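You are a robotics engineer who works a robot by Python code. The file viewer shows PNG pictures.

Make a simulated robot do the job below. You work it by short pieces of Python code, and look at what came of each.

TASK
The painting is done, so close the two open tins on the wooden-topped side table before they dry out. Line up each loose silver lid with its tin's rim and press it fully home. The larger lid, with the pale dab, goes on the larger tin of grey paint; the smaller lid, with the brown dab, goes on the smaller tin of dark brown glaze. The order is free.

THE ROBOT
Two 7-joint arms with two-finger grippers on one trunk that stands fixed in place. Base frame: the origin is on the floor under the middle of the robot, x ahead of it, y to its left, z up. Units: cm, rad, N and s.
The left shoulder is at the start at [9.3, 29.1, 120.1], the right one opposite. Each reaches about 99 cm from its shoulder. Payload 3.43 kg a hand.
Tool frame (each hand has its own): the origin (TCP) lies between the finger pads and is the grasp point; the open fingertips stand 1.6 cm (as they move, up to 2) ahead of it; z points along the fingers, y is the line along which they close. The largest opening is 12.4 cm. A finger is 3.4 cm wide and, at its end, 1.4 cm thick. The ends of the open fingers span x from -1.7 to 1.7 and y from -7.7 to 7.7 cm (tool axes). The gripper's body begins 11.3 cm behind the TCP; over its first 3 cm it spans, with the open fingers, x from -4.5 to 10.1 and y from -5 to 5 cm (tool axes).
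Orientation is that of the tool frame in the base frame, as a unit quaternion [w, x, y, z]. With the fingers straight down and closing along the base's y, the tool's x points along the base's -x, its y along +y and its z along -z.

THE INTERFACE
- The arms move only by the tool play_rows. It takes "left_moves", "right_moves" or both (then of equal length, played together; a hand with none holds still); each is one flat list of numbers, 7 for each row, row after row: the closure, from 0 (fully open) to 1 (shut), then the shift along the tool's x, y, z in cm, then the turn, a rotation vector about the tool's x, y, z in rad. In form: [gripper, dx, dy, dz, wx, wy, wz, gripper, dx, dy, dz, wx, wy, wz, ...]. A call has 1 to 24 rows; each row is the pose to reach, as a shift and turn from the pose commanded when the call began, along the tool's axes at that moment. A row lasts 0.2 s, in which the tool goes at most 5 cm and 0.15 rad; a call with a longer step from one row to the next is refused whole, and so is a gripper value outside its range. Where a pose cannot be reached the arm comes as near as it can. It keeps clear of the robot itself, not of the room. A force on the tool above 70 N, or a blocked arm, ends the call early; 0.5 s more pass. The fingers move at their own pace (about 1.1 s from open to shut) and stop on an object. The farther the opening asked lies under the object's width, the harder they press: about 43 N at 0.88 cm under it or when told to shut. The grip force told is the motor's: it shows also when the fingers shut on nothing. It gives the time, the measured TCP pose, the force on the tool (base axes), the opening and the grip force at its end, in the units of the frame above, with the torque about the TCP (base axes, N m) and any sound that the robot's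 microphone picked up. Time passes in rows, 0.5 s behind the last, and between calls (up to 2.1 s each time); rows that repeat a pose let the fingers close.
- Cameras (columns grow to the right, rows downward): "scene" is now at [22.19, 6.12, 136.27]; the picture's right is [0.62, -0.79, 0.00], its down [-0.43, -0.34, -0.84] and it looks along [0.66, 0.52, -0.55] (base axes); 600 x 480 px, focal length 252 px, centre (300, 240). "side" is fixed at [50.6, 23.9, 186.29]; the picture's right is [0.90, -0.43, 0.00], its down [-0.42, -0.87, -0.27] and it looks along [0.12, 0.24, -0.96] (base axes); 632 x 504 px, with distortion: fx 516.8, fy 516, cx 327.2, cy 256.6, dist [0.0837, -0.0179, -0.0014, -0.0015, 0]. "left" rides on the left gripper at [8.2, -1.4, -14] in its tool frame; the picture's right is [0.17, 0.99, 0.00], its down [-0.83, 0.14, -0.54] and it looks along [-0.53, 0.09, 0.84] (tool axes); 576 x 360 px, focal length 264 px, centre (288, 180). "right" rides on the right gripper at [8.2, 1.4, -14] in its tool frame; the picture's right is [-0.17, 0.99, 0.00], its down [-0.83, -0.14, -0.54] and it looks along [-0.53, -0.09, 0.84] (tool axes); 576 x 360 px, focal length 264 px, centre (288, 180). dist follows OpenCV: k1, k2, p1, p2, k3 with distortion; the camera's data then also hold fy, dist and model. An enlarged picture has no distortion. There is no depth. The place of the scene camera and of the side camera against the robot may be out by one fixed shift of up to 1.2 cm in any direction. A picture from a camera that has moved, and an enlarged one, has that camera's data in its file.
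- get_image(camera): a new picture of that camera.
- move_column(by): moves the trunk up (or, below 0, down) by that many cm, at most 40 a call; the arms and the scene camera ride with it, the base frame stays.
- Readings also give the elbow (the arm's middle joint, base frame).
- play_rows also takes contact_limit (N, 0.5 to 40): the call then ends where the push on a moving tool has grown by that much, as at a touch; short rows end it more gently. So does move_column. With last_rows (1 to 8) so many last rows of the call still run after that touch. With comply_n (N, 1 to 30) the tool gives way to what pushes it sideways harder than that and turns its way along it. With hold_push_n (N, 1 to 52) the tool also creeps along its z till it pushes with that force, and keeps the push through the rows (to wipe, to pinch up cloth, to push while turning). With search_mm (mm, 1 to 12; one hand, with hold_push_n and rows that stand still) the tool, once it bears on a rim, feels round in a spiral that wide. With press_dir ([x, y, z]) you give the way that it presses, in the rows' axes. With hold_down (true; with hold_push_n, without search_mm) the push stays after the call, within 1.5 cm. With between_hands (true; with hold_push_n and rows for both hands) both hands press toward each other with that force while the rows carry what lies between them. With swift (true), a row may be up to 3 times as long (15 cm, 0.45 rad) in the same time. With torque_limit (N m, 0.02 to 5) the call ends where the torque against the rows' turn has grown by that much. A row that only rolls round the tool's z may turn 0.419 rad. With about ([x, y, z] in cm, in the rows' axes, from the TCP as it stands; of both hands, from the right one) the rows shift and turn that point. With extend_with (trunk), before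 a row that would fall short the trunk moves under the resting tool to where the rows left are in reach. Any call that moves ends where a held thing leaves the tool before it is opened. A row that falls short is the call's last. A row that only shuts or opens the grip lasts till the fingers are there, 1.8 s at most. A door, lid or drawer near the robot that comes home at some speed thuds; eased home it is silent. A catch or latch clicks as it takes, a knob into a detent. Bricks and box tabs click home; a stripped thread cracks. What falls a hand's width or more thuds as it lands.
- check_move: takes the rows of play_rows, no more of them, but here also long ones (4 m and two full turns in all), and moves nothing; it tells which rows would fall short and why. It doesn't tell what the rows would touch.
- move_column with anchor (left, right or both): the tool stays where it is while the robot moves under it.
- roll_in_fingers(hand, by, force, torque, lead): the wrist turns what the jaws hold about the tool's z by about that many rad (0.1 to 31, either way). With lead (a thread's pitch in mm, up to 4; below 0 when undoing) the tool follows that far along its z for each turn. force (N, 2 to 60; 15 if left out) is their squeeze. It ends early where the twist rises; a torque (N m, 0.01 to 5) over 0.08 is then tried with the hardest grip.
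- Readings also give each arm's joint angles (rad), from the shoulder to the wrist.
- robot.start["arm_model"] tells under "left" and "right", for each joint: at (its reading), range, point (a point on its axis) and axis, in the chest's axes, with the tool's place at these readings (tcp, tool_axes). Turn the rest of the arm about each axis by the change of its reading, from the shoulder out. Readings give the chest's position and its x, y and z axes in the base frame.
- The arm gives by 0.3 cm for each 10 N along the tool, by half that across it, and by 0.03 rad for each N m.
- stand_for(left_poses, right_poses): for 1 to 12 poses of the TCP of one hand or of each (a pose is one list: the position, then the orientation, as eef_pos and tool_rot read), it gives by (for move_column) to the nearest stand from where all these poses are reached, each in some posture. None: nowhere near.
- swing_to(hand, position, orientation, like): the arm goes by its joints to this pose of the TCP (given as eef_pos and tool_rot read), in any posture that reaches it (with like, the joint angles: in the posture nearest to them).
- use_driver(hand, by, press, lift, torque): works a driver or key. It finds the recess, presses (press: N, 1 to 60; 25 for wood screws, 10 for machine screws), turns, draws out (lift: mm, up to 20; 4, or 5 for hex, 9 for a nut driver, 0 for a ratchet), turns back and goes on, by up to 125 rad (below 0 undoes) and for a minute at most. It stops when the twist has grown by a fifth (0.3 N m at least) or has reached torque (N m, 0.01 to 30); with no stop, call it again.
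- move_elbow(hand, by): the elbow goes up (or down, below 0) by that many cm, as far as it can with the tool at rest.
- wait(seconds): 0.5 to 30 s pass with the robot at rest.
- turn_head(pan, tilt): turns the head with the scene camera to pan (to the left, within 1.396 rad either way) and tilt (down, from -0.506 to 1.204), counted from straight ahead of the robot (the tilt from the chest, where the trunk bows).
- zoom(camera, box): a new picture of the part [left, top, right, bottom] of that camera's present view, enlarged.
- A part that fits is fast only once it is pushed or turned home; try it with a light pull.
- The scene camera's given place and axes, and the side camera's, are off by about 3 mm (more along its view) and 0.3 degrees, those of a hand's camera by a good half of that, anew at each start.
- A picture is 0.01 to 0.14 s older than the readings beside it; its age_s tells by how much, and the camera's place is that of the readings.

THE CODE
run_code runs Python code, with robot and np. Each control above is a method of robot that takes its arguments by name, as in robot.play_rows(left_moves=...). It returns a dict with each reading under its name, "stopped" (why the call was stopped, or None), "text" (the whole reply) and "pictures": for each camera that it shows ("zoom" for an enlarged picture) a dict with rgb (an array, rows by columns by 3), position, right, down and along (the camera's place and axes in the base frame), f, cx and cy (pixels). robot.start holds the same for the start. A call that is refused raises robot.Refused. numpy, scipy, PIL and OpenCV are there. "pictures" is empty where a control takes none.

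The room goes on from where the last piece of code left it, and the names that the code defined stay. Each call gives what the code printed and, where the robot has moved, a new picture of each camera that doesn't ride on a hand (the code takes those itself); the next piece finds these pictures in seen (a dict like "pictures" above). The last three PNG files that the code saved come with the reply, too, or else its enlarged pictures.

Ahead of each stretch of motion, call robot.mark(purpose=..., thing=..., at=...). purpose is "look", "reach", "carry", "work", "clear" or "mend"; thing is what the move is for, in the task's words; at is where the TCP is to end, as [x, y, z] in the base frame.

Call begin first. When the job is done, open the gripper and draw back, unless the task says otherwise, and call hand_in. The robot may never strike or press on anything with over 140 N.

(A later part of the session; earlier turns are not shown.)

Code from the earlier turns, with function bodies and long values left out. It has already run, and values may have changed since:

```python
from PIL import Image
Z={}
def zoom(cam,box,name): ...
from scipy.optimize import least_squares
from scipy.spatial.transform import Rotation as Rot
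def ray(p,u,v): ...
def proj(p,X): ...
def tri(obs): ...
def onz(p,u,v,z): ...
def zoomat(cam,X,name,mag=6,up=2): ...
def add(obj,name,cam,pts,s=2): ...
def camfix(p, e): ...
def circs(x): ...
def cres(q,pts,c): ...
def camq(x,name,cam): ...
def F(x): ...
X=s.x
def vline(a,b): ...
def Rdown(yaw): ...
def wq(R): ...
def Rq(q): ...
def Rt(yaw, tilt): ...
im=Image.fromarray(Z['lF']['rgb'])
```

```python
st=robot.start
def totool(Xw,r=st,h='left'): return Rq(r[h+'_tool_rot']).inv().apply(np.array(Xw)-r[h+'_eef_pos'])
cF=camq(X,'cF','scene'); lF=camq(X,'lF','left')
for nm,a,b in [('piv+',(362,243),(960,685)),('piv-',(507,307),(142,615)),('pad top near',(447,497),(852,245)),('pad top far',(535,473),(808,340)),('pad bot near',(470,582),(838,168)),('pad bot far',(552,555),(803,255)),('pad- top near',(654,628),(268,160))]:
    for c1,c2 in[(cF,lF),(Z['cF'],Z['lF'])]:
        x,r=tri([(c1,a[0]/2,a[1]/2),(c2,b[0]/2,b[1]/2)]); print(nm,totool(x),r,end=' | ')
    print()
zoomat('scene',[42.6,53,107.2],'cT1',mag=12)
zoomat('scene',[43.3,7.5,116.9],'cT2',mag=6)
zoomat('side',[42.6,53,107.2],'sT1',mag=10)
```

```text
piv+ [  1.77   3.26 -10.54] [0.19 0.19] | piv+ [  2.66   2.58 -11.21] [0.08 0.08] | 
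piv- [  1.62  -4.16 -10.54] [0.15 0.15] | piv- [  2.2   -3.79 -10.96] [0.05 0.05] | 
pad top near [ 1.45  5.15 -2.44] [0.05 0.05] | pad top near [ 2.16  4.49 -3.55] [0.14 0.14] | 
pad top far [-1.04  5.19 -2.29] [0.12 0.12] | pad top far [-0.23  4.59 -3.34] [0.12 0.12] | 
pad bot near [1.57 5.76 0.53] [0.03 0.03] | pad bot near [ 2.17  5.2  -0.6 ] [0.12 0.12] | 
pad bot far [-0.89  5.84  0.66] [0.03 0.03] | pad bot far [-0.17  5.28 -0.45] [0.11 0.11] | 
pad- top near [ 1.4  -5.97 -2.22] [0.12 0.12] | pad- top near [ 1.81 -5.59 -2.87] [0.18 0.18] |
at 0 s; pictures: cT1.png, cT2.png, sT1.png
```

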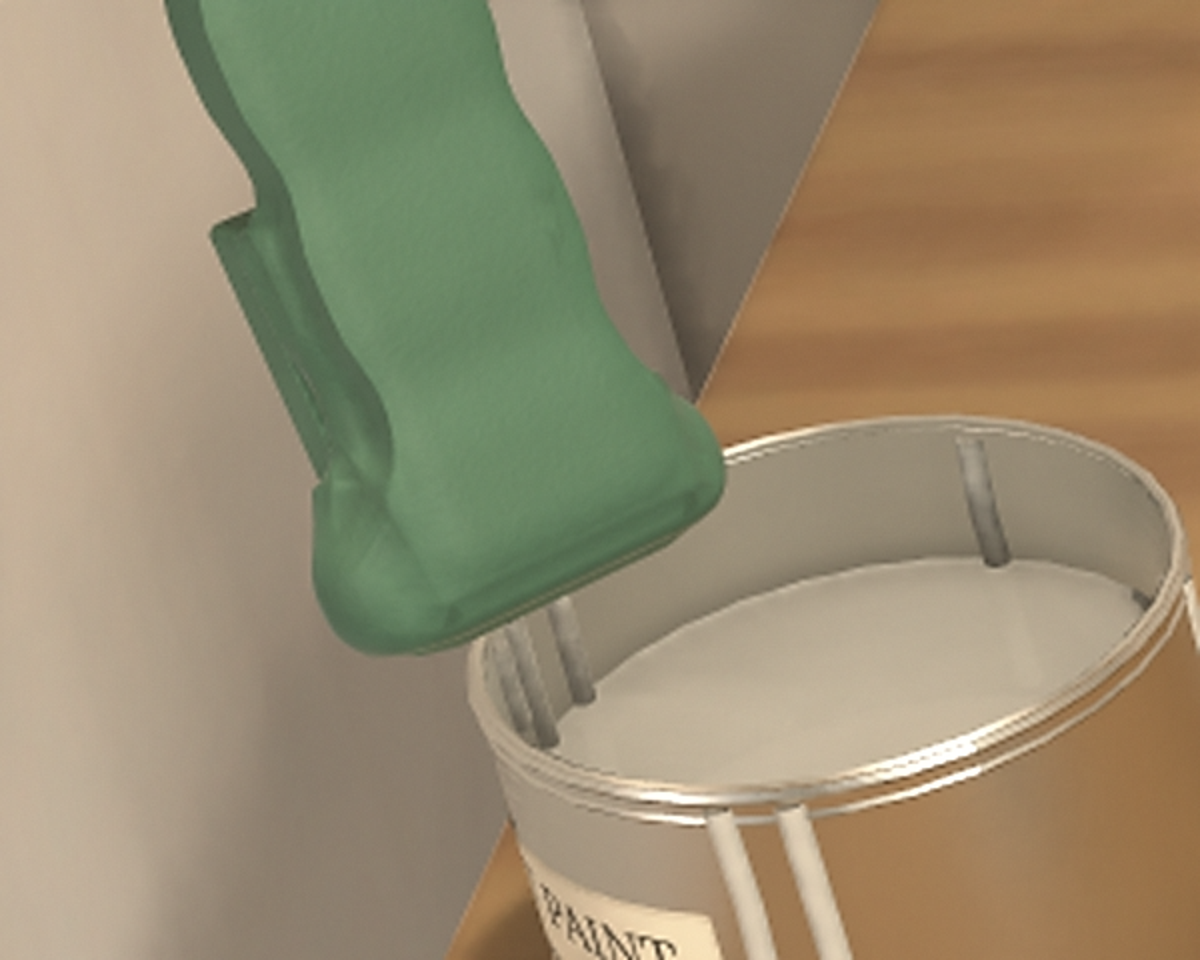

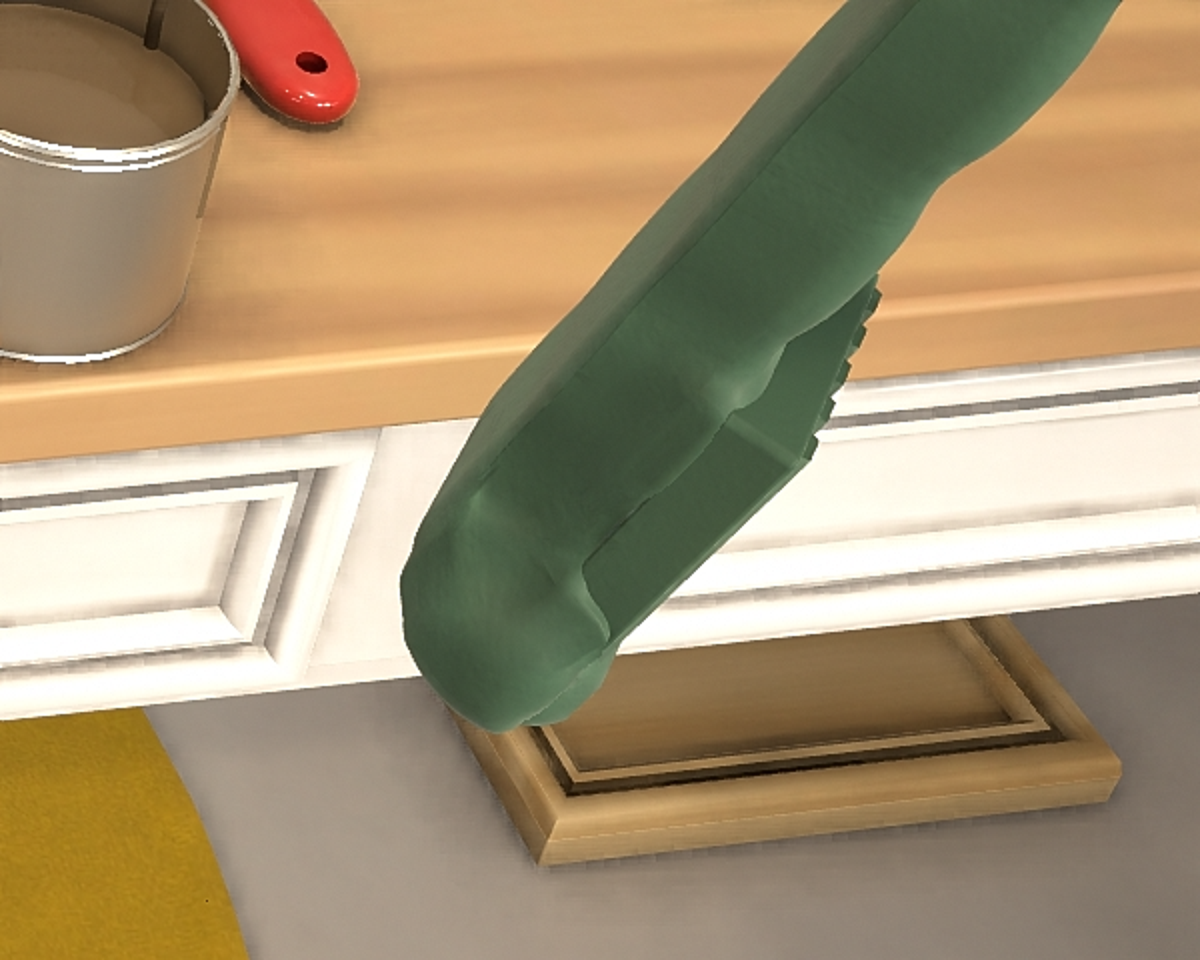

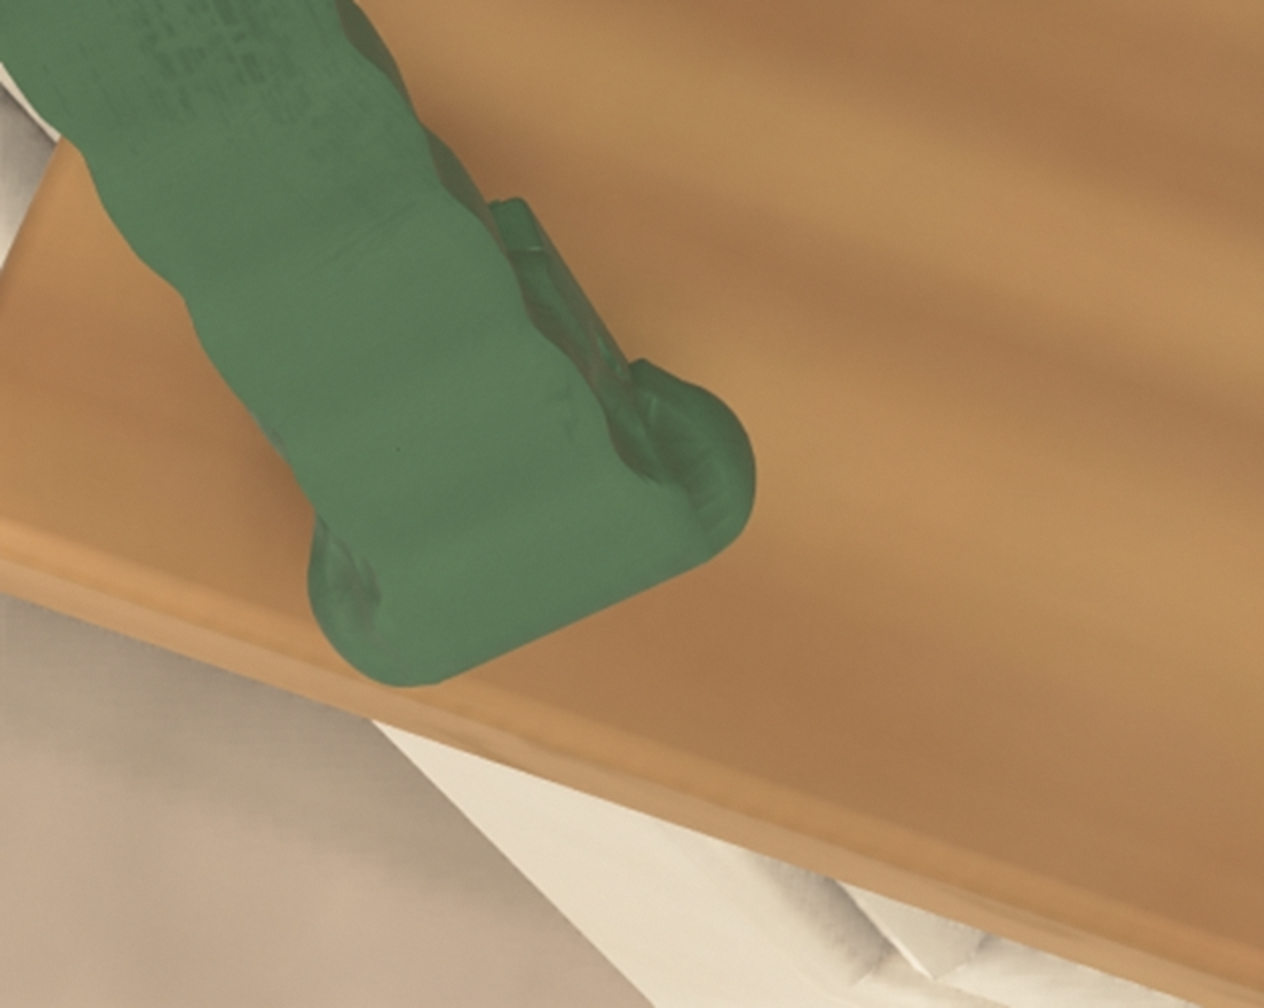

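```python
AM=robot.start['arm_model']['left']
def fk(q,cp,ca):
    pts=[np.array(p,float) for p in AM['point']]+[np.array(AM['tcp'],float)]
    R=np.eye(3);t=np.zeros(3);out=[]
    for i in range(7):
        out.append(R@pts[i]+t)
        Ri=Rot.from_rotvec(np.array(AM['axis'][i])*(q[i]-AM['at'][i])).as_matrix()
        t=t+R@(pts[i]-Ri@pts[i]);R=R@Ri
    out.append(R@pts[7]+t)
    C=np.array(ca).T
    return np.array(out)@C.T+cp, C@R@np.array(AM['tool_axes']).T
pts,R=fk(AM['at'],st['chest position'],st['chest axes']);print(pts,R)
lo,hi=np.array(AM['range']).T
def ik(p,Rg,q0,cp,ca):
    def f(q):
        pts,R=fk(q,cp,ca); return np.r_[pts[7]-p,30*(Rot.from_matrix(R)*Rg.inv()).as_rotvec(),0.03*(q-q0)]
    s=least_squares(f,np.clip(q0,lo+1e-3,hi-1e-3),bounds=(lo,hi)); return s.x,np.linalg.norm(s.fun[:6])
for dz in [0,-10,-20]:
    q=np.array(AM['at']); cp=np.array(st['chest position'])+[0,0,dz]
    for nm,p,Rg in [('LA',[59.7,58.4,82],Rt(.5,0)),('TA',[56,76.6,90],Rt(.8,0)),('LB',[79.5,38.7,82],Rt(.1,0.1)),('TB',[82,24,88],Rt(0,.1)),('TB0',[82,24,88],Rt(0,0))]:
        q,e=ik(np.array(p),Rg,q,cp,st['chest axes']); print(dz,nm,q,round(e,2),fk(q,cp,st['chest axes'])[0][3])
def rows_to(p0,R0,poses):
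    out=[]
    for g,p,R in poses:
        out+=[float(g)]+list(R0.inv().apply(np.array(p)-p0))+list((R0.inv()*R).as_rotvec())
    return [float(v) for v in out]
p0=np.array(st['left_eef_pos']);R0=Rq(st['left_tool_rot'])
for seq in [[(0,[59.7,58.4,82],Rt(.5,0))],[(0,[59.7,58.4,82],Rt(.5,0)),(0,[56,76.6,92],Rt(.8,0))],[(0,[79.5,38.7,82],Rt(.1,.1))],[(0,[79.5,38.7,92],Rt(.1,.1)),(0,[82,24,89],Rt(0,.1))]]:
    print(robot.check_move(left_moves=rows_to(p0,R0,seq))['text'])
```

```text
[[  9.246  21.541 119.996]
 [  9.243  29.031 119.996]
 [  9.719  38.931 125.906]
 [ 14.051  61.812 139.828]
 [ 41.119  56.152 138.786]
 [ 42.564  59.943 131.857]
 [ 42.554  59.943 126.357]
 [ 42.565  59.943 107.358]] [[-1.    -0.001 -0.   ]
 [-0.001  1.     0.   ]
 [ 0.     0.    -1.   ]]
0 LA [-0.566  2.295  0.494  1.351 -0.883  0.423  2.572] 0.0 [ 34.645  56.865 128.426]
0 TA [-0.5    2.253  0.244  0.888 -0.95   0.797  2.425] 0.0 [ 32.628  58.409 129.002]
0 LB [-1.069  2.566  1.52   0.936 -1.257 -0.049  2.026] 4.68 [ 43.148  47.303 117.233]
0 TB [-1.     2.566  1.55   1.245 -1.223 -0.075  2.22 ] 10.19 [ 43.26   47.3   119.654]
0 TB0 [-0.986  2.566  1.534  1.224 -1.256 -0.007  2.22 ] 11.99 [ 43.261  47.302 120.096]
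-10 LA [-0.343  2.307  0.454  1.389 -1.044  0.515  2.524] 0.0 [ 32.397  56.609 123.936]
-10 TA [-0.329  2.352  0.064  0.852 -1.04   0.971  2.352] 0.0 [ 32.671  56.227 124.227]
-10 LB [-0.901  2.566  1.493  0.959 -1.393  0.022  2.058] 4.52 [ 43.139  47.308 112.838]
-10 TB [-0.834  2.566  1.53   1.264 -1.324  0.027  2.267] 10.49 [ 42.855  47.302 115.233]
-10 TB0 [-0.824  2.566  1.516  1.242 -1.353  0.091  2.259] 12.3 [ 42.809  47.304 115.514]
-20 LA [-0.177  2.374  0.42   1.336 -1.202  0.652  2.43 ] 0.0 [ 30.966  54.83  118.799]
-20 TA [-0.247  2.498 -0.222  0.763 -0.959  1.279  2.364] 0.0 [ 33.659  52.707 118.28 ]
-20 LB [-0.712  2.566  1.402  0.988 -1.466  0.141  2.086] 5.4 [ 42.059  47.338 108.885]
-20 TB [-0.674  2.566  1.513  1.263 -1.401  0.125  2.284] 11.64 [ 41.615  47.304 110.446]
-20 TB0 [-0.669  2.566  1.501  1.242 -1.429  0.185  2.274] 13.48 [ 41.568  47.306 110.588]
every row is in reach
every row is in reach
left hand would fall short: row 1 (row 1: joint 2, 5 at its end (1 is at the shoulder); short by 8.7 cm and 0.017 rad; another posture of the arm reaches the last pose; with extend_with the robot looks for a place from which the rows are in reach)
left hand would fall short: row 1, 2 (row 1: joint 2, 5 at its end (1 is at the shoulder); short by 8.2 cm and 0.017 rad; another posture of the arm reaches the last pose; with extend_with the robot looks for a place from which the rows are in reach)
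at 0 s; pictures: scene, side
```

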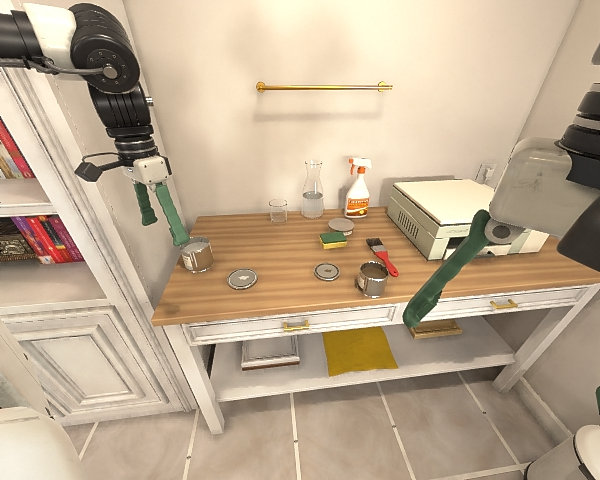

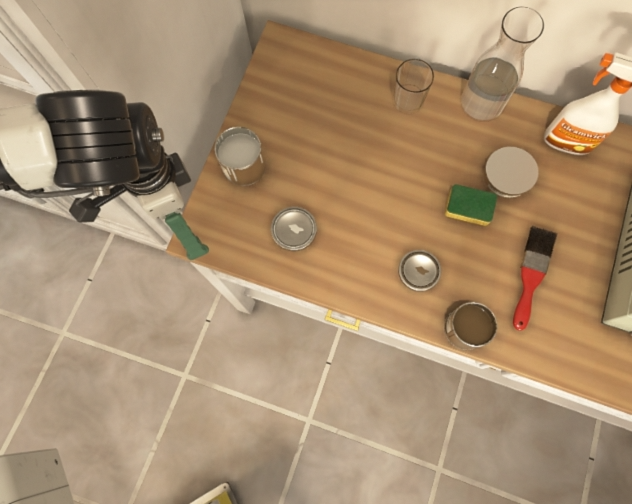

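```python
ca=st['chest axes']
def clr(p): # horizontal distance to bookcase
    a=((p[...,0]-p[...,1])+42.5)/2**.5; b=(117.0-(p[...,0]+p[...,1]))/2**.5
    return np.hypot(np.maximum(a,0),np.maximum(b,0))
for dz in [0,-8,-15]:
    cp=np.array(st['chest position'])+[0,0,dz]
    q=np.array([2.4,0.85,-2.2,1.35,-1.0,0.4,2.5]); QS={}
    for nm,p,Rg in [('LAup',[58,58.4,95],Rt(.5,0)),('LA',[59.7,58.4,82],Rt(.5,0)),('TA',[56,76.6,90],Rt(.8,0)),('TAup',[56,76.6,95],Rt(.8,0)),('LB',[79.5,38.7,82],Rt(.1,0.1)),('LB0',[79.5,38.7,82],Rt(.1,0.0)),('TB',[82,24,88],Rt(0,.1)),('TB0',[82,24,88],Rt(0,0)),('TB0up',[82,24,91],Rt(0,0))]:
        q,e=ik(np.array(p),Rg,q,cp,ca); QS[nm]=q; print(dz,nm,q,round(e,2),fk(q,cp,ca)[0][3])
    if dz==0:
        for t in np.linspace(0,1,11):
            qq=np.array(AM['at'])*(1-t)+t*QS['LAup']; pts,R=fk(qq,cp,ca); print('   ',round(t,1),pts[7],R[:,2],pts[3],clr(pts[3:]).min().round(1))
```

```text
0 LAup [ 2.727  0.981 -2.322  1.386 -1.377  0.35   2.391] 0.0 [ 30.005  59.707 130.902]
0 LA [ 2.435  0.94  -2.318  1.295 -1.115  0.296  2.431] 0.0 [ 33.446  58.729 124.818]
0 TA [ 2.51   0.928 -2.566  0.727 -1.233  0.658  2.176] 0.0 [ 33.069  58.802 126.082]
0 TAup [ 2.563  0.888 -2.566  0.633 -1.376  0.684  2.053] 0.0 [ 33.785  57.8   127.811]
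0 LB [ 2.197  0.229 -2.402  0.53  -1.012  0.657  2.19 ] 0.0 [ 47.276  35.682 119.396]
0 LB0 [ 2.152  0.149 -2.566  0.373 -1.015  0.883  2.179] 1.34 [ 47.562  33.018 117.382]
0 TB [ 2.244 -0.056 -2.566  0.396 -1.015  0.877  2.297] 0.37 [ 47.649  25.125 120.924]
0 TB0 [ 2.255 -0.047 -2.566  0.42  -1.047  0.913  2.277] 2.52 [ 47.671  25.471 121.33 ]
0 TB0up [ 2.305 -0.045 -2.566  0.442 -1.084  0.934  2.257] 2.58 [ 47.563  25.554 123.254]
    0.0 [ 42.565  59.943 107.358] [-0.  0. -1.] [ 14.051  61.812 139.828] 20.5
    0.1 [ 40.08   63.34  104.324] [ 0.045 -0.099 -0.994] [ 10.197  64.202 135.907] 14.1
    0.2 [38.782 64.429 99.978] [ 0.079 -0.206 -0.975] [  8.195  65.975 131.181] 10.3
    0.3 [38.996 63.466 95.253] [ 0.095 -0.308 -0.947] [  8.172  67.099 126.376] 8.8
    0.4 [40.582 60.999 91.015] [ 0.088 -0.392 -0.916] [  9.992  67.574 122.214] 9.2
    0.5 [43.111 57.803 87.851] [ 0.06  -0.444 -0.894] [ 13.271  67.428 119.31 ] 11.5
    0.6 [46.116 54.764 86.032] [ 0.019 -0.453 -0.891] [ 17.446  66.716 118.1  ] 15.5
    0.7 [49.273 52.749 85.644] [-0.021 -0.413 -0.91 ] [ 21.85   65.509 118.79 ] 20.5
    0.8 [52.43  52.463 86.789] [-0.043 -0.321 -0.946] [ 25.804  63.887 121.349] 19.6
    0.9 [55.456 54.329 89.755] [-0.036 -0.18  -0.983] [ 28.687  61.93  125.529] 19.8
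    1.0 [58.  58.4 95. ] [-0.  0. -1.] [ 30.005  59.707 130.902] 21.3
-8 LAup [ 2.903  0.9   -2.426  1.332 -1.466  0.478  2.332] 0.0 [ 29.553  57.873 127.702]
-8 LA [ 2.642  0.927 -2.405  1.337 -1.217  0.377  2.426] 0.0 [ 32.231  58.525 121.626]
-8 TA [ 2.579  0.854 -2.566  0.549 -1.466  0.703  1.963] 0.14 [ 34.535  56.914 120.593]
-8 TAup [ 2.768  0.916 -2.566  0.737 -1.466  0.581  2.056] 2.06 [ 31.039  58.485 124.181]
-8 LB [ 2.339  0.244 -2.409  0.6   -1.117  0.696  2.155] 0.0 [ 46.873  36.268 116.76 ]
-8 LB0 [ 2.288  0.156 -2.566  0.429 -1.148  0.917  2.098] 1.34 [ 47.534  33.286 114.603]
-8 TB [ 2.379 -0.05  -2.566  0.451 -1.11   0.934  2.246] 0.7 [ 47.197  25.364 118.096]
-8 TB0 [ 2.388 -0.041 -2.566  0.476 -1.14   0.966  2.227] 2.89 [ 47.175  25.718 118.423]
-8 TB0up [ 2.437 -0.038 -2.566  0.496 -1.171  0.984  2.21 ] 3.2 [ 46.822  25.828 120.285]
-15 LAup [ 2.967  0.755 -2.566  1.183 -1.466  0.657  2.243] 2.47 [ 31.2    54.132 124.462]
-15 LA [ 2.816  0.872 -2.516  1.334 -1.276  0.49   2.407] 0.0 [ 31.444  57.289 119.127]
-15 TA [ 2.821  0.928 -2.566  0.779 -1.466  0.551  2.079] 3.01 [ 30.063  58.794 118.1  ]
-15 TAup [ 2.924  0.939 -2.566  0.837 -1.466  0.503  2.114] 5.54 [ 28.381  59.056 119.94 ]
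-15 LB [ 2.459  0.213 -2.535  0.618 -1.131  0.843  2.168] 0.0 [ 46.236  35.403 114.05 ]
-15 LB0 [ 2.404  0.161 -2.566  0.472 -1.252  0.94   2.034] 1.9 [ 46.951  33.483 112.026]
-15 TB [ 2.495 -0.043 -2.566  0.495 -1.179  0.976  2.206] 1.54 [ 46.262  25.636 115.445]
-15 TB0 [ 2.502 -0.034 -2.566  0.521 -1.208  1.006  2.189] 3.76 [ 46.218  25.986 115.707]
-15 TB0up [ 2.55  -0.031 -2.566  0.539 -1.232  1.021  2.175] 4.28 [ 45.672  26.11  117.467]
at 0 s; pictures: none, as the robot has not moved
```

```python
cp=np.array(st['chest position'])
def ik3(p,Rg,j3,q0,cp=cp,ca=ca):
    def f(q):
        pts,R=fk(q,cp,ca); return np.r_[pts[7]-p,30*(Rot.from_matrix(R)*Rg.inv()).as_rotvec(),0.01*(q-q0),30*(q[2]-j3)]
    s=least_squares(f,np.clip(q0,lo+1e-3,hi-1e-3),bounds=(lo,hi),max_nfev=60); return s.x,np.linalg.norm(s.fun[:6])
def swingstat(qa,qb):
    Ps=np.array([fk(qa*(1-t)+t*qb,cp,ca)[0] for t in np.linspace(0,1,21)]); T=Ps[:,7]
    d=T[-1]-T[0]; tt=np.clip((T-T[0])@d/(d@d),0,1); dev=np.linalg.norm(T-T[0]-tt[:,None]*d,axis=1).max()
    return 'dev %.1f zmin %.1f zmax %.1f clr %.1f'%(dev,T[:,2].min(),T[:,2].max(),clr(Ps[:,3:]).min())
for nm,p,Rg in [('LAup',[58,58,95],Rt(.5,0)),('LA',[59.7,58.4,82],Rt(.5,0)),('TA',[56,76.6,90],Rt(.8,0)),('TAup',[56,76.6,94],Rt(.8,0)),('LBup',[75,41,94],Rt(.1,0)),('LB0',[79.5,38.7,82],Rt(.1,0.0)),('TB0',[82,24,88],Rt(0,0)),('TB0up',[82,24,92],Rt(0,0))]:
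    q=np.array([2.4,0.6,-2.4,1.0,-1.0,0.4,2.3]);print(nm)
    for j3 in np.arange(-2.4,0.5,0.4):
        q,e=ik3(np.array(p),Rg,j3,q); print('  ',q,round(e,2),fk(q,cp,ca)[0][3].round(0),swingstat(np.array(AM['at']),q) if nm in('LAup','LBup') else '')
```

```text
LAup
   [ 2.768  0.96  -2.4    1.411 -1.328  0.382  2.424] 0.0 [ 30.  59. 132.] dev 15.4 zmin 85.3 zmax 107.4 clr 9.0
   [ 2.562  1.069 -2.027  1.406 -1.466  0.204  2.379] 1.81 [ 29.  61. 127.] dev 13.4 zmin 87.1 zmax 107.4 clr 8.7
   [ 2.298  1.2   -1.655  1.493 -1.466  0.048  2.367] 5.81 [ 26.  64. 122.] dev 11.8 zmin 88.8 zmax 107.4 clr 9.2
   [ 1.97   1.297 -1.253  1.591 -1.466 -0.048  2.348] 8.58 [ 23.  65. 119.] dev 10.3 zmin 90.2 zmax 107.4 clr 10.3
   [ 1.611  1.36  -0.848  1.686 -1.466 -0.091  2.338] 10.5 [ 19.  66. 116.] dev 8.3 zmin 90.8 zmax 107.4 clr 12.1
   [ 1.233  1.412 -0.444  1.778 -1.466 -0.092  2.341] 11.98 [ 16.  67. 116.] dev 5.9 zmin 91.4 zmax 107.4 clr 14.3
   [ 0.82   1.494 -0.028  1.868 -1.466 -0.032  2.372] 13.12 [ 13.  67. 118.] dev 2.8 zmin 93.2 zmax 107.4 clr 16.9
   [-0.227  2.298  0.4    1.472 -1.07   0.528  2.543] 0.0 [ 30.  57. 136.] dev 1.8 zmin 95.0 zmax 107.4 clr 20.5
LA
   [ 2.474  0.921 -2.4    1.309 -1.064  0.329  2.462] 0.0 [ 34.  58. 126.] 
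   [ 2.274  0.991 -2.     1.244 -1.283  0.167  2.333] 0.0 [ 33.  60. 122.] 
   [ 2.058  1.012 -1.6    1.183 -1.453 -0.005  2.243] 0.0 [ 32.  60. 118.] 
   [ 1.802  1.079 -1.226  1.263 -1.466 -0.161  2.21 ] 2.97 [ 29.  62. 114.] 
   [ 1.511  1.114 -0.845  1.351 -1.466 -0.281  2.168] 5.79 [ 26.  63. 110.] 
   [ 1.212  1.113 -0.468  1.443 -1.466 -0.375  2.117] 8.45 [ 22.  63. 107.] 
   [ 0.924  1.079 -0.107  1.545 -1.466 -0.446  2.056] 11.26 [ 18.  63. 104.] 
   [ 0.645  1.049  0.222  1.68  -1.466 -0.451  2.016] 14.46 [ 14.  63. 102.] 
TA
   [ 2.439  0.933 -2.4    0.638 -1.34   0.576  2.071] 0.0 [ 34.  59. 125.] 
   [ 2.338  1.005 -2.007  0.617 -1.466  0.28   1.979] 0.88 [ 32.  60. 123.] 
   [ 2.187  1.134 -1.626  0.775 -1.466  0.026  2.014] 3.55 [ 28.  63. 121.] 
   [ 1.941  1.22  -1.235  0.905 -1.466 -0.139  2.025] 5.88 [ 25.  64. 118.] 
   [ 1.63   1.285 -0.839  1.056 -1.466 -0.231  2.05 ] 7.79 [ 22.  65. 115.] 
   [ 1.272  1.333 -0.443  1.21  -1.466 -0.262  2.088] 9.48 [ 18.  66. 114.] 
   [ 0.865  1.393 -0.047  1.367 -1.466 -0.221  2.152] 11.07 [ 14.  67. 114.] 
   [-0.559  2.229  0.4    0.815 -1.096  0.736  2.3  ] 0.0 [ 33.  59. 128.] 
TAup
   [ 2.481  0.896 -2.4    0.546 -1.451  0.588  1.97 ] 0.0 [ 34.  58. 126.] 
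   [ 2.448  1.072 -2.025  0.759 -1.466  0.23   2.047] 2.67 [ 30.  61. 125.] 
   [ 2.26   1.19  -1.641  0.877 -1.466  0.011  2.058] 5.58 [ 26.  64. 122.] 
   [ 1.985  1.288 -1.242  1.025 -1.466 -0.126  2.08 ] 7.84 [ 23.  65. 119.] 
   [ 1.64   1.363 -0.838  1.181 -1.466 -0.183  2.116] 9.51 [ 19.  66. 117.] 
   [ 1.251  1.424 -0.434  1.322 -1.466 -0.178  2.162] 10.8 [ 16.  67. 116.] 
   [ 0.792  1.52  -0.016  1.447 -1.466 -0.093  2.235] 11.72 [ 13.  67. 119.] 
   [-0.508  2.253  0.4    0.766 -1.21   0.761  2.21 ] 0.0 [ 33.  58. 129.] 
LBup
   [ 2.435  0.311 -2.4    0.701 -1.279  0.733  2.055] 0.0 [ 46.  39. 128.] dev 26.5 zmin 75.4 zmax 107.4 clr 7.0
   [ 2.358  0.398 -2.008  0.678 -1.466  0.391  1.936] 1.04 [ 45.  41. 126.] dev 22.6 zmin 77.9 zmax 107.4 clr 6.7
   [ 2.254  0.571 -1.656  0.894 -1.466  0.081  2.   ] 4.48 [ 43.  47. 123.] dev 18.4 zmin 81.6 zmax 107.4 clr 7.6
   [ 2.073  0.632 -1.296  0.914 -1.466 -0.172  1.913] 8.42 [ 42.  49. 118.] dev 17.3 zmin 82.8 zmax 107.4 clr 7.6
   [ 2.16   0.266 -0.774  0.035 -1.466 -0.817  1.353] 5.1 [ 47.  37. 123.] dev 25.0 zmin 80.8 zmax 107.4 clr 0.9
   [ 2.136  0.288 -0.38   0.035 -1.466 -1.201  1.298] 2.92 [ 47.  39. 122.] dev 27.4 zmin 84.4 zmax 107.8 clr 0.0
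   [ 2.11   0.298  0.002  0.035 -1.466 -1.564  1.268] 0.5 [ 46.  40. 122.] dev 30.2 zmin 86.8 zmax 109.5 clr 0.0
   [ 2.014  0.263  0.4    0.166 -1.466 -1.936  1.248] 0.57 [ 46.  40. 118.] dev 31.9 zmin 87.8 zmax 111.7 clr 0.0
LB0
   [ 2.145  0.169 -2.407  0.36  -1.133  0.749  2.059] 1.91 [ 48.  33. 117.] 
   [ 2.109  0.204 -2.005  0.29  -1.321  0.396  1.831] 2.83 [ 47.  34. 117.] 
   [ 2.07   0.218 -1.602  0.201 -1.406  0.025  1.658] 3.27 [ 47.  34. 117.] 
   [ 2.044  0.214 -1.199  0.093 -1.408 -0.355  1.487] 3.36 [ 47.  34. 117.] 
   [ 2.021  0.223 -0.795  0.035 -1.331 -0.736  1.308] 3.01 [ 47.  35. 117.] 
   [ 1.978  0.233 -0.391  0.035 -1.14  -1.112  1.059] 1.96 [ 47.  37. 117.] 
   [ 1.854  0.213 -0.     0.226 -0.777 -1.483  0.671] 0.0 [ 46.  37. 112.] 
   [ 1.625  0.138  0.36   0.705 -0.926 -1.814  0.706] 3.03 [ 44.  35. 104.] 
TB0
   [ 2.243 -0.029 -2.411  0.398 -1.171  0.78   2.156] 3.09 [ 48.  26. 121.] 
   [ 2.198  0.003 -2.007  0.306 -1.375  0.411  1.925] 4.05 [ 48.  26. 121.] 
   [ 2.157  0.014 -1.603  0.202 -1.463  0.023  1.762] 4.49 [ 48.  26. 120.] 
   [ 2.132  0.008 -1.199  0.087 -1.465 -0.371  1.605] 4.59 [ 48.  26. 120.] 
   [ 2.107  0.021 -0.794  0.035 -1.394 -0.769  1.451] 4.28 [ 48.  28. 121.] 
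   [ 2.062  0.031 -0.384  0.035 -1.198 -1.17   1.208] 3.24 [ 48.  29. 120.] 
   [ 1.95  -0.014 -0.     0.204 -0.525 -1.576  0.539] 0.0 [ 48.  29. 116.] 
   [ 1.756 -0.052  0.357  0.624 -1.065 -1.911  0.934] 4.0 [ 46.  28. 108.] 
TB0up
   [ 2.307 -0.026 -2.412  0.42  -1.223  0.806  2.132] 3.2 [ 48.  26. 124.] 
   [ 2.258  0.005 -2.007  0.316 -1.429  0.429  1.912] 4.13 [ 48.  26. 123.] 
   [ 2.202  0.039 -1.614  0.256 -1.466  0.045  1.793] 4.9 [ 48.  27. 122.] 
   [ 2.185 -0.014 -1.195  0.035 -1.466 -0.374  1.578] 4.96 [ 48.  26. 123.] 
   [ 2.165  0.023 -0.795  0.035 -1.466 -0.77   1.5  ] 4.48 [ 48.  28. 123.] 
   [ 2.118  0.036 -0.385  0.035 -1.309 -1.179  1.305] 3.66 [ 48.  29. 122.] 
   [ 2.058 -0.008  0.     0.093 -0.589 -1.572  0.597] 0.0 [ 48.  29. 120.] 
   [ 1.83  -0.056  0.368  0.574 -1.046 -1.951  0.933] 3.2 [ 47.  28. 111.]
at 0 s; pictures: none, as the robot has not moved
```

```python
qh=wq(Rt(0,np.pi/2))
for z in [140,130,120,110,100,90]:
    a,b=95,120;by=None
    for i in range(6):
        m=(a+b)/2; r=robot.stand_for(left_poses=[[m,29.1,z]+qh])['by']
        if r is None:b=m
        else:a=m;by=r
    print(z,a,by)
for seq in [[(0,[82,24,89],Rt(0,0))],[(0,[82,24,92],Rt(0,0))],[(0,[84,24,89],Rt(0,0))],[(0,[86,24,89],Rt(0,0))]]:
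    print(robot.check_move(left_moves=rows_to(p0,R0,seq))['text'])
```

```text
140 101.640625 10.0
130 103.59375 0.0
120 105.9375 -20.0
110 109.0625 -30.0
100 111.015625 -30.0
90 112.1875 -30.0
left hand would fall short: row 1 (row 1: joint 2, 5 at its end (1 is at the shoulder); short by 20.2 cm and 0.0 rad; another posture of the arm reaches the last pose; with extend_with the robot looks for a place from which the rows are in reach)
left hand would fall short: row 1 (row 1: joint 2, 5 at its end (1 is at the shoulder); short by 20.4 cm and 0.0 rad; another posture of the arm reaches the last pose; with extend_with the robot looks for a place from which the rows are in reach)
left hand would fall short: row 1 (row 1: joint 2, 5 at its end (1 is at the shoulder); short by 21.9 cm and 0.017 rad; the last pose is in reach with the trunk moved by -5.0 cm; with extend_with the robot looks for a place from which the rows are in reach)
left hand would fall short: row 1 (row 1: joint 2, 5 at its end (1 is at the shoulder); short by 24.1 cm and 0.0 rad; the last pose is in reach with the trunk moved by -15.0 cm; with extend_with the robot looks for a place from which the rows are in reach)
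at 0 s; pictures: scene, side
```

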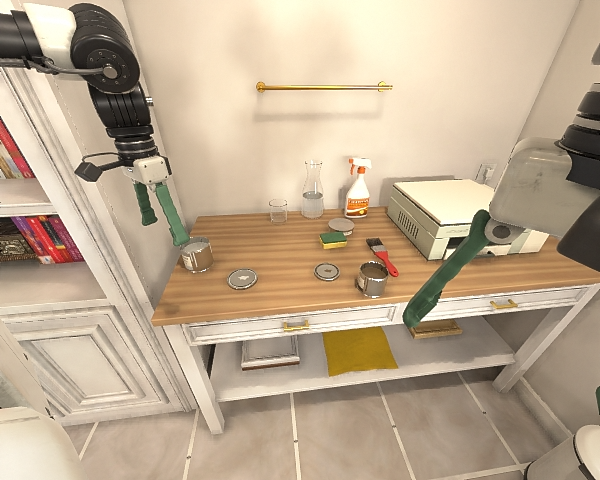

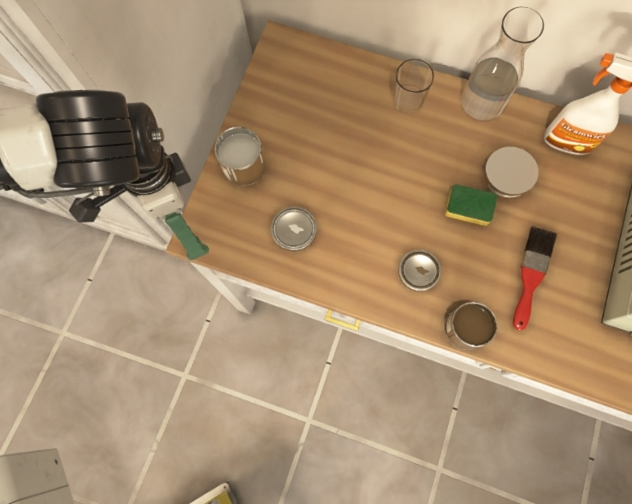

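```python
from scipy.optimize import minimize
qs=np.array(AM['at'])
def body(q,cp=cp,ca=ca):
    pts,R=fk(q,cp,ca)
    B=[pts[3],pts[4],pts[5],pts[6]]+[pts[7]+R@np.array(v) for v in [(8.5,-1.4,-14),(0,7,1),(0,-7,1),(0,0,-13)]]
    return pts,R,np.array(B),np.array([7,6.5,5.5,5,3,2,2,6.5])
def evalsw(qb,n=13):
    T=[];c=[];Rs=[]
    for t in np.linspace(0,1,n):
        pts,R,B,rad=body(qs*(1-t)+t*qb); T.append(pts[7]);c.append((clr(B)-rad).min());Rs.append(R)
    T=np.array(T);Rs=Rot.from_matrix(np.array(Rs))
    L=np.linalg.norm(np.diff(T,axis=0),axis=1).sum(); A=(Rs[1:]*Rs[:-1].inv()).magnitude().sum()
    return T,np.array(c),L,A,Rs
res=[]
for p in [(54,52,92),(56,55,90),(58,57,89),(52,48,92),(54,55,88),(56,52,90),(50,52,90)]:
  for tilt in [0,0.15,0.3]:
    for j3 in [-1.3,-1.7,-2.1]:
        q,e=ik3(np.array(p,float),Rt(0.2,tilt),j3,np.array([2.2,1.0,j3,1.4,-1.3,0.1,2.2]))
        if e>0.05: continue
        T,c,L,A,Rs=evalsw(q); print(p,tilt,q,'sink %.1f clr %.1f L %.1f A %.2f'%(p[2]-T[:,2].min(),c.min(),L+np.linalg.norm(np.array(p)-[59.7,58.4,86]),A))
```

```text
(54, 52, 92) 0 [ 2.61   1.091 -2.1    1.694 -1.432  0.191  2.331] sink 4.9 clr 5.7 L 52.0 A 1.03
(54, 52, 92) 0.15 [ 2.648  1.193 -2.1    1.857 -1.36   0.042  2.405] sink 4.1 clr 6.7 L 50.2 A 0.89
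(54, 52, 92) 0.3 [ 2.346  1.319 -1.7    1.986 -1.411 -0.159  2.424] sink 2.3 clr 6.4 L 46.5 A 0.70
(54, 52, 92) 0.3 [ 2.666  1.291 -2.1    1.998 -1.295 -0.118  2.445] sink 3.4 clr 6.6 L 49.0 A 0.80
(56, 55, 90) 0 [ 2.543  1.071 -2.1    1.544 -1.396  0.189  2.21 ] sink 5.0 clr 4.4 L 49.9 A 1.04
(56, 55, 90) 0.15 [ 2.296  1.217 -1.7    1.694 -1.456 -0.042  2.245] sink 2.4 clr 5.7 L 44.6 A 0.76
(56, 55, 90) 0.15 [ 2.582  1.183 -2.1    1.72  -1.309  0.041  2.285] sink 3.9 clr 5.5 L 47.6 A 0.89
(56, 55, 90) 0.3 [ 1.966  1.31  -1.3    1.838 -1.444 -0.217  2.266] sink 0.9 clr 5.5 L 41.3 A 0.61
(56, 55, 90) 0.3 [ 2.286  1.317 -1.7    1.853 -1.34  -0.167  2.29 ] sink 1.8 clr 5.5 L 43.4 A 0.69
(56, 55, 90) 0.3 [ 2.6    1.288 -2.1    1.868 -1.226 -0.117  2.32 ] sink 3.0 clr 5.7 L 46.0 A 0.79
(58, 57, 89) 0 [ 2.495  1.031 -2.1    1.405 -1.373  0.21   2.119] sink 5.5 clr 3.2 L 49.5 A 1.08
(58, 57, 89) 0.15 [ 2.266  1.185 -1.7    1.566 -1.425 -0.038  2.15 ] sink 2.6 clr 4.5 L 43.6 A 0.78
(58, 57, 89) 0.15 [ 2.538  1.151 -2.1    1.598 -1.273  0.062  2.203] sink 4.1 clr 4.5 L 46.7 A 0.92
(58, 57, 89) 0.3 [ 1.946  1.284 -1.3    1.719 -1.407 -0.219  2.167] sink 0.8 clr 4.9 L 40.0 A 0.61
(58, 57, 89) 0.3 [ 2.255  1.291 -1.7    1.738 -1.297 -0.155  2.2  ] sink 1.8 clr 4.9 L 42.0 A 0.70
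(58, 57, 89) 0.3 [ 2.557  1.261 -2.1    1.756 -1.177 -0.094  2.241] sink 3.1 clr 5.3 L 44.8 A 0.81
(52, 48, 92) 0 [ 2.63   1.088 -2.1    1.85  -1.418  0.181  2.489] sink 4.3 clr 7.1 L 55.2 A 1.03
(52, 48, 92) 0.15 [ 2.661  1.177 -2.1    2.001 -1.362  0.025  2.561] sink 3.7 clr 7.8 L 53.8 A 0.90
(52, 48, 92) 0.3 [ 2.352  1.292 -1.7    2.125 -1.442 -0.175  2.591] sink 2.4 clr 7.4 L 50.9 A 0.72
(52, 48, 92) 0.3 [ 2.673  1.261 -2.1    2.135 -1.314 -0.144  2.607] sink 3.4 clr 7.4 L 53.1 A 0.81
(54, 55, 88) 0 [ 2.519  1.125 -2.1    1.62  -1.371  0.147  2.239] sink 3.6 clr 4.8 L 48.7 A 0.98
(54, 55, 88) 0.15 [ 2.253  1.266 -1.7    1.764 -1.42  -0.071  2.264] sink 1.5 clr 5.8 L 44.1 A 0.71
(54, 55, 88) 0.15 [ 2.553  1.235 -2.1    1.785 -1.288 -0.004  2.299] sink 2.6 clr 5.9 L 46.8 A 0.83
(54, 55, 88) 0.3 [ 1.903  1.359 -1.3    1.902 -1.389 -0.238  2.276] sink 0.3 clr 5.5 L 41.2 A 0.57
(54, 55, 88) 0.3 [ 2.236  1.364 -1.7    1.913 -1.3   -0.2    2.297] sink 0.9 clr 5.4 L 43.3 A 0.64
(54, 55, 88) 0.3 [ 2.564  1.339 -2.1    1.924 -1.204 -0.163  2.321] sink 1.9 clr 5.5 L 45.6 A 0.74
(56, 52, 90) 0 [ 2.546  1.045 -2.1    1.614 -1.381  0.187  2.305] sink 4.8 clr 5.2 L 52.3 A 1.06
(56, 52, 90) 0.15 [ 2.296  1.185 -1.7    1.758 -1.459 -0.049  2.34 ] sink 2.6 clr 6.5 L 47.5 A 0.78
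(56, 52, 90) 0.15 [ 2.58   1.148 -2.1    1.783 -1.301  0.032  2.38 ] sink 3.9 clr 6.3 L 50.3 A 0.91
(56, 52, 90) 0.3 [ 2.285  1.277 -1.7    1.913 -1.355 -0.184  2.388] sink 2.0 clr 6.1 L 46.6 A 0.71
(56, 52, 90) 0.3 [ 2.594  1.245 -2.1    1.928 -1.226 -0.133  2.419] sink 3.3 clr 6.5 L 49.0 A 0.81
(50, 52, 90) 0 [ 2.605  1.193 -2.1    1.84  -1.429  0.13   2.383] sink 3.2 clr 6.6 L 50.6 A 0.92
(50, 52, 90) 0.15 [ 2.637  1.293 -2.1    1.988 -1.369 -0.02   2.439] sink 2.5 clr 7.0 L 49.3 A 0.79
(50, 52, 90) 0.3 [ 1.952  1.407 -1.3    2.104 -1.461 -0.221  2.443] sink 0.4 clr 6.8 L 44.4 A 0.57
(50, 52, 90) 0.3 [ 2.303  1.411 -1.7    2.11  -1.388 -0.201  2.452] sink 1.1 clr 6.4 L 46.6 A 0.64
(50, 52, 90) 0.3 [ 2.65   1.391 -2.1    2.116 -1.309 -0.181  2.463] sink 1.9 clr 6.4 L 48.8 A 0.72
at 0 s; pictures: none, as the robot has not moved
```

```python
for via,t in [((48,55,92),.4),((44,56,88),.2),((52,55,92),.6),((46,50,95),.3),((42,55,86),0),((48,45,95),0.3),((50,40,95),0)]:
    seq=[(0,via,Rt(.1,t)),(0,[59.7,58.4,82],Rt(.5,0)),(0,[79.5,38.7,85],Rt(.1,.2)),(0,[82,24,89],Rt(0,.2))]
    print(via,t,robot.check_move(left_moves=rows_to(p0,R0,seq))['text'][:150])
for p,yaw,tilt,j3 in [((56,55,90),.6,.15,-1.9),((56,55,90),.6,.1,-1.95),((56,55,90),.8,.1,-1.95),((56,54,89),.6,.05,-2.0),((55,54,90),.6,.1,-2.0)]:
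    q,e=ik3(np.array(p,float),Rt(yaw,tilt),j3,np.array([2.2,1.0,j3,1.4,-1.3,0.1,2.2]))
    T,c,L,A,Rs=evalsw(q,21); print(p,yaw,tilt,q,round(e,2),'sink %.1f clr %.1f L %.1f A %.2f'%(p[2]-T[:,2].min(),c.min(),L,A))
print(T)
```

```text
(48, 55, 92) 0.4 left hand would fall short: row 3, 4 (row 3: joint 2 at its end (1 is at the shoulder); short by 5.9 cm and 0.087 rad; another posture of the arm reac
(44, 56, 88) 0.2 left hand would fall short: row 3, 4 (row 3: joint 2 at its end (1 is at the shoulder); short by 5.9 cm and 0.087 rad; another posture of the arm reac
(52, 55, 92) 0.6 every row is in reach
(46, 50, 95) 0.3 left hand would fall short: row 3, 4 (row 3: joint 2 at its end (1 is at the shoulder); short by 6.0 cm and 0.087 rad; another posture of the arm reac
(42, 55, 86) 0 left hand would fall short: row 3, 4 (row 3: joint 2 at its end (1 is at the shoulder); short by 6.0 cm and 0.087 rad; another posture of the arm reac
(48, 45, 95) 0.3 left hand would fall short: row 3, 4 (row 3: joint 2 at its end (1 is at the shoulder); short by 6.3 cm and 0.087 rad; another posture of the arm reac
(50, 40, 95) 0 left hand would fall short: row 3, 4 (row 3: joint 2 at its end (1 is at the shoulder); short by 6.3 cm and 0.087 rad; another posture of the arm reac
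(56, 55, 90) 0.6 0.15 [ 2.436  1.168 -1.9    1.706 -1.427 -0.034  2.697] 0.0 sink 3.7 clr 5.7 L 40.7 A 0.98
(56, 55, 90) 0.6 0.1 [ 2.466  1.141 -1.95   1.653 -1.424  0.033  2.667] 0.0 sink 4.0 clr 5.3 L 41.3 A 1.02
(56, 55, 90) 0.8 0.1 [ 2.462  1.125 -1.95   1.645 -1.439  0.029  2.874] 0.0 sink 4.2 clr 5.3 L 41.7 A 1.16
(56, 54, 89) 0.6 0.05 [ 2.47   1.103 -2.     1.618 -1.4    0.091  2.668] 0.0 sink 4.0 clr 5.1 L 42.5 A 1.07
(55, 54, 90) 0.6 0.1 [ 2.508  1.149 -2.     1.717 -1.409  0.037  2.718] 0.0 sink 3.9 clr 5.8 L 41.0 A 1.02
[[ 42.565  59.943 107.358]
 [ 41.303  61.798 106.205]
 [ 40.201  63.182 104.712]
 [ 39.33   64.098 102.947]
 [ 38.735  64.56  100.99 ]
 [ 38.446  64.595  98.924]
 [ 38.468  64.241  96.834]
 [ 38.792  63.547  94.797]
 [ 39.391  62.571  92.882]
 [ 40.23   61.378  91.146]
 [ 41.265  60.04   89.631]
 [ 42.453  58.631  88.368]
 [ 43.753  57.226  87.375]
 [ 45.126  55.901  86.662]
 [ 46.544  54.727  86.232]
 [ 47.984  53.771  86.089]
 [ 49.428  53.093  86.235]
 [ 50.866  52.743  86.681]
 [ 52.284  52.76   87.441]
 [ 53.67   53.175  88.537]
 [ 55.     54.     90.   ]]
at 0 s; pictures: scene, side
```

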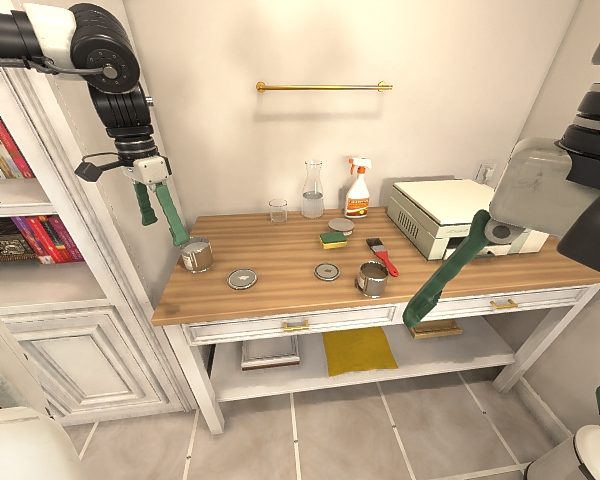

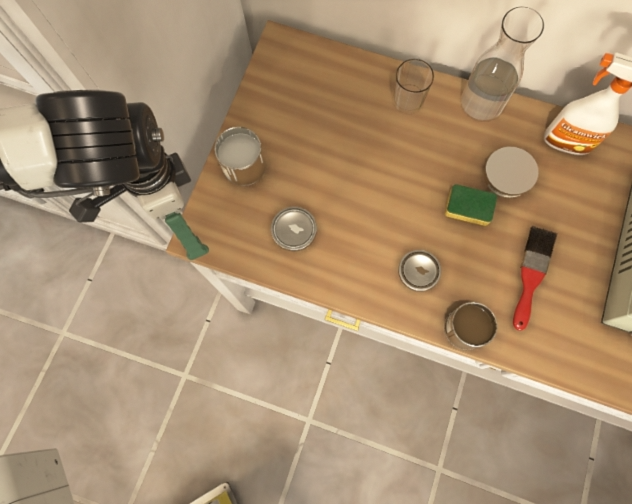

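```python
tail=[(0,[59,58,87],Rt(.6,0.05)),(0,[59.7,58.4,82],Rt(.6,0)),(0,[58.5,64,94],Rt(.65,0)),(0,[56,76.6,94],Rt(.8,0)),(0,[56,76.6,89],Rt(.8,0)),(0,[79.5,38.7,85],Rt(.1,.2)),(0,[82,24,89],Rt(0,.2))]
for via,yw,t in [((52,55,92),.1,.6),((52,57,92),.3,.6),((52,57,92),.3,.5),((50,57,92),.3,.5),((50,55,92),.1,.5),((48,56,90),.2,.45),((52,58,94),.4,.7),((54,58,92),.4,.7),((50,58,94),.4,.6),((48,57,90),.3,.4)]:
    seq=[(0,via,Rt(yw,t))]+tail
    print(via,yw,t,robot.check_move(left_moves=rows_to(p0,R0,seq))['text'][:150])
```

```text
(52, 55, 92) 0.1 0.6 every row is in reach
(52, 57, 92) 0.3 0.6 every row is in reach
(52, 57, 92) 0.3 0.5 left hand would fall short: row 7, 8 (row 7: joint 2 at its end (1 is at the shoulder); short by 6.9 cm and 0.122 rad; another posture of the arm reac
(50, 57, 92) 0.3 0.5 left hand would fall short: row 7, 8 (row 7: joint 2 at its end (1 is at the shoulder); short by 6.9 cm and 0.122 rad; another posture of the arm reac
(50, 55, 92) 0.1 0.5 every row is in reach
(48, 56, 90) 0.2 0.45 every row is in reach
(52, 58, 94) 0.4 0.7 every row is in reach
(54, 58, 92) 0.4 0.7 left hand would fall short: row 7, 8 (row 7: joint 2 at its end (1 is at the shoulder); short by 6.9 cm and 0.122 rad; another posture of the arm reac
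(50, 58, 94) 0.4 0.6 every row is in reach
(48, 57, 90) 0.3 0.4 left hand would fall short: row 7, 8 (row 7: joint 2 at its end (1 is at the shoulder); short by 6.9 cm and 0.122 rad; another posture of the arm reac
at 0 s; pictures: scene, side
```

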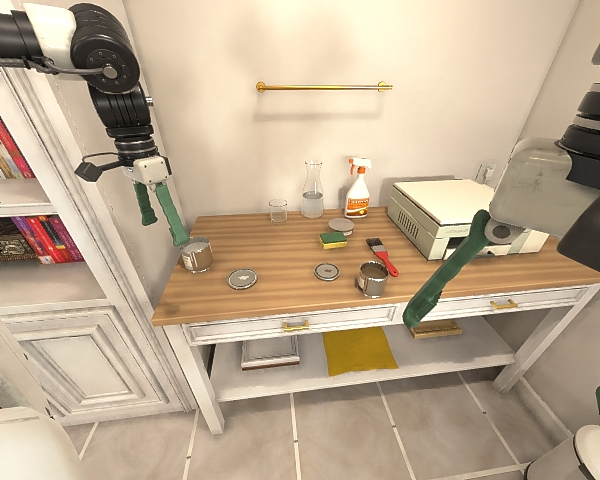

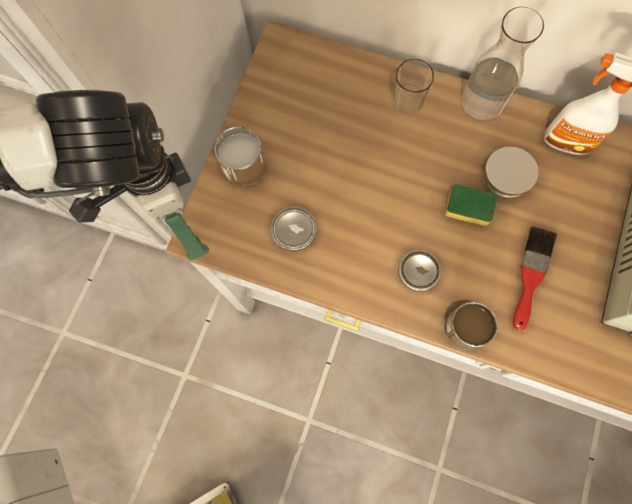

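```python
from scipy.interpolate import CubicSpline, PchipInterpolator
CMD={'p':p0.copy(),'R':R0,'g':0.0}; LAST=st
def G(w): return float(np.clip(1-w/12.4,0,1))
def show(r):
    print('t',r['clock'],'stop',r['stopped'],'pos',r['left_eef_pos'],'z-axis',Rq(r['left_tool_rot']).as_matrix()[:,2],'F',r['left_contact_force'],'M',r['left_moment'],'gap',r['left_finger_gap'],'grip',r['left_grasp_force'],'q',r['left_joint angles'])
def path(ways,n,g=None,ts=None):
    Ps=np.array([CMD['p']]+[w[0] for w in ways],float); Ws=np.array([np.zeros(3)]+[(CMD['R'].inv()*w[1]).as_rotvec() for w in ways])
    if ts is None:
        d=np.maximum(np.linalg.norm(np.diff(Ps,axis=0),axis=1)/5,np.linalg.norm(np.diff(Ws,axis=0),axis=1)/.15); ts=np.r_[0,np.cumsum(d)]/d.sum()
    sp=PchipInterpolator(ts,np.c_[Ps,Ws]); u=np.arange(1,n+1)/n; u=0.5*u+0.5*(3*u*u-2*u**3)
    g=CMD['g'] if g is None else g
    return [(g,v[:3],CMD['R']*Rot.from_rotvec(v[3:])) for v in sp(u)]
def play(poses,**kw):
    global LAST
    r=robot.play_rows(left_moves=rows_to(CMD['p'],CMD['R'],poses),**kw); LAST=r
    CMD.update(g=poses[-1][0],p=np.array(poses[-1][1],float),R=poses[-1][2])
    if r['stopped'] or 'hold_push_n' in kw: CMD['p']=np.array(r['left_eef_pos'])
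    show(r); return r
def chk(poses): return robot.check_move(left_moves=rows_to(CMD['p'],CMD['R'],poses))['text']
ps=path([((51.5,55,93),Rt(.15,.62)),((59.3,58.1,88),Rt(.6,0))],16,g=G(11.2))
A=np.array(rows_to(CMD['p'],CMD['R'],ps)).reshape(-1,7); print(np.linalg.norm(np.diff(A[:,1:4],axis=0),axis=1).max(),np.linalg.norm(np.diff(A[:,4:],axis=0),axis=1).max())
t=chk(ps+tail[1:]); print(t)
if t.startswith('every'):
    robot.mark(purpose='reach',thing='larger lid with the pale dab',at=[59.7,58.4,82])
    r=play(ps); print(r['text'])
```

```text
2.799323773380418 0.11956028238479703
every row is in reach
t 4.2 stop None pos [59.33, 58.09, 88.02] z-axis [ 0.001 -0.002 -1.   ] F [-0.4, 0.0, 0.7] M [-0.02, 0.01, -0.02] gap 11.22 grip 0.1 q [2.33, 1.021, -1.873, 1.274, -1.457, 0.134, 2.421]
clock: 4.2
left_eef_pos: [59.33, 58.09, 88.02]
left_tool_rot: [0.0, -0.297, 0.955, -0.001]
left_contact_force: [-0.4, 0.0, 0.7]
left_moment: [-0.02, 0.01, -0.02]
left_finger_gap: 11.22
left_grasp_force: 0.1
left_joint angles: [2.33, 1.021, -1.873, 1.274, -1.457, 0.134, 2.421]
left_elbow: [31.84, 60.19, 123.3]
right_eef_pos: [43.2, 0.57, 117.03]
right_tool_rot: [0.002, 0.001, 1.0, 0.0]
right_contact_force: [-0.1, -0.2, 0.4]
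right_moment: [0.0, -0.02, 0.0]
right_finger_gap: 12.41
right_grasp_force: 0.1
right_joint angles: [2.929, 0.051, -1.59, 1.714, -1.461, 0.77, -3.011]
right_elbow: [36.48, -27.65, 147.46]
left joints allow a turn about the tool's z of: [5.585, -0.524]
trunk travel left (down, up): [-35.4, 23.6]
chest position: [7.56, 0.05, 121.15]
chest axes: [[0.8374, -0.0002, -0.5466], [0.0001, 1.0, -0.0002], [0.5466, 0.0001, 0.8374]]
head pan, tilt: [0.663, 0.578]
at 4 s; pictures: scene, side
```

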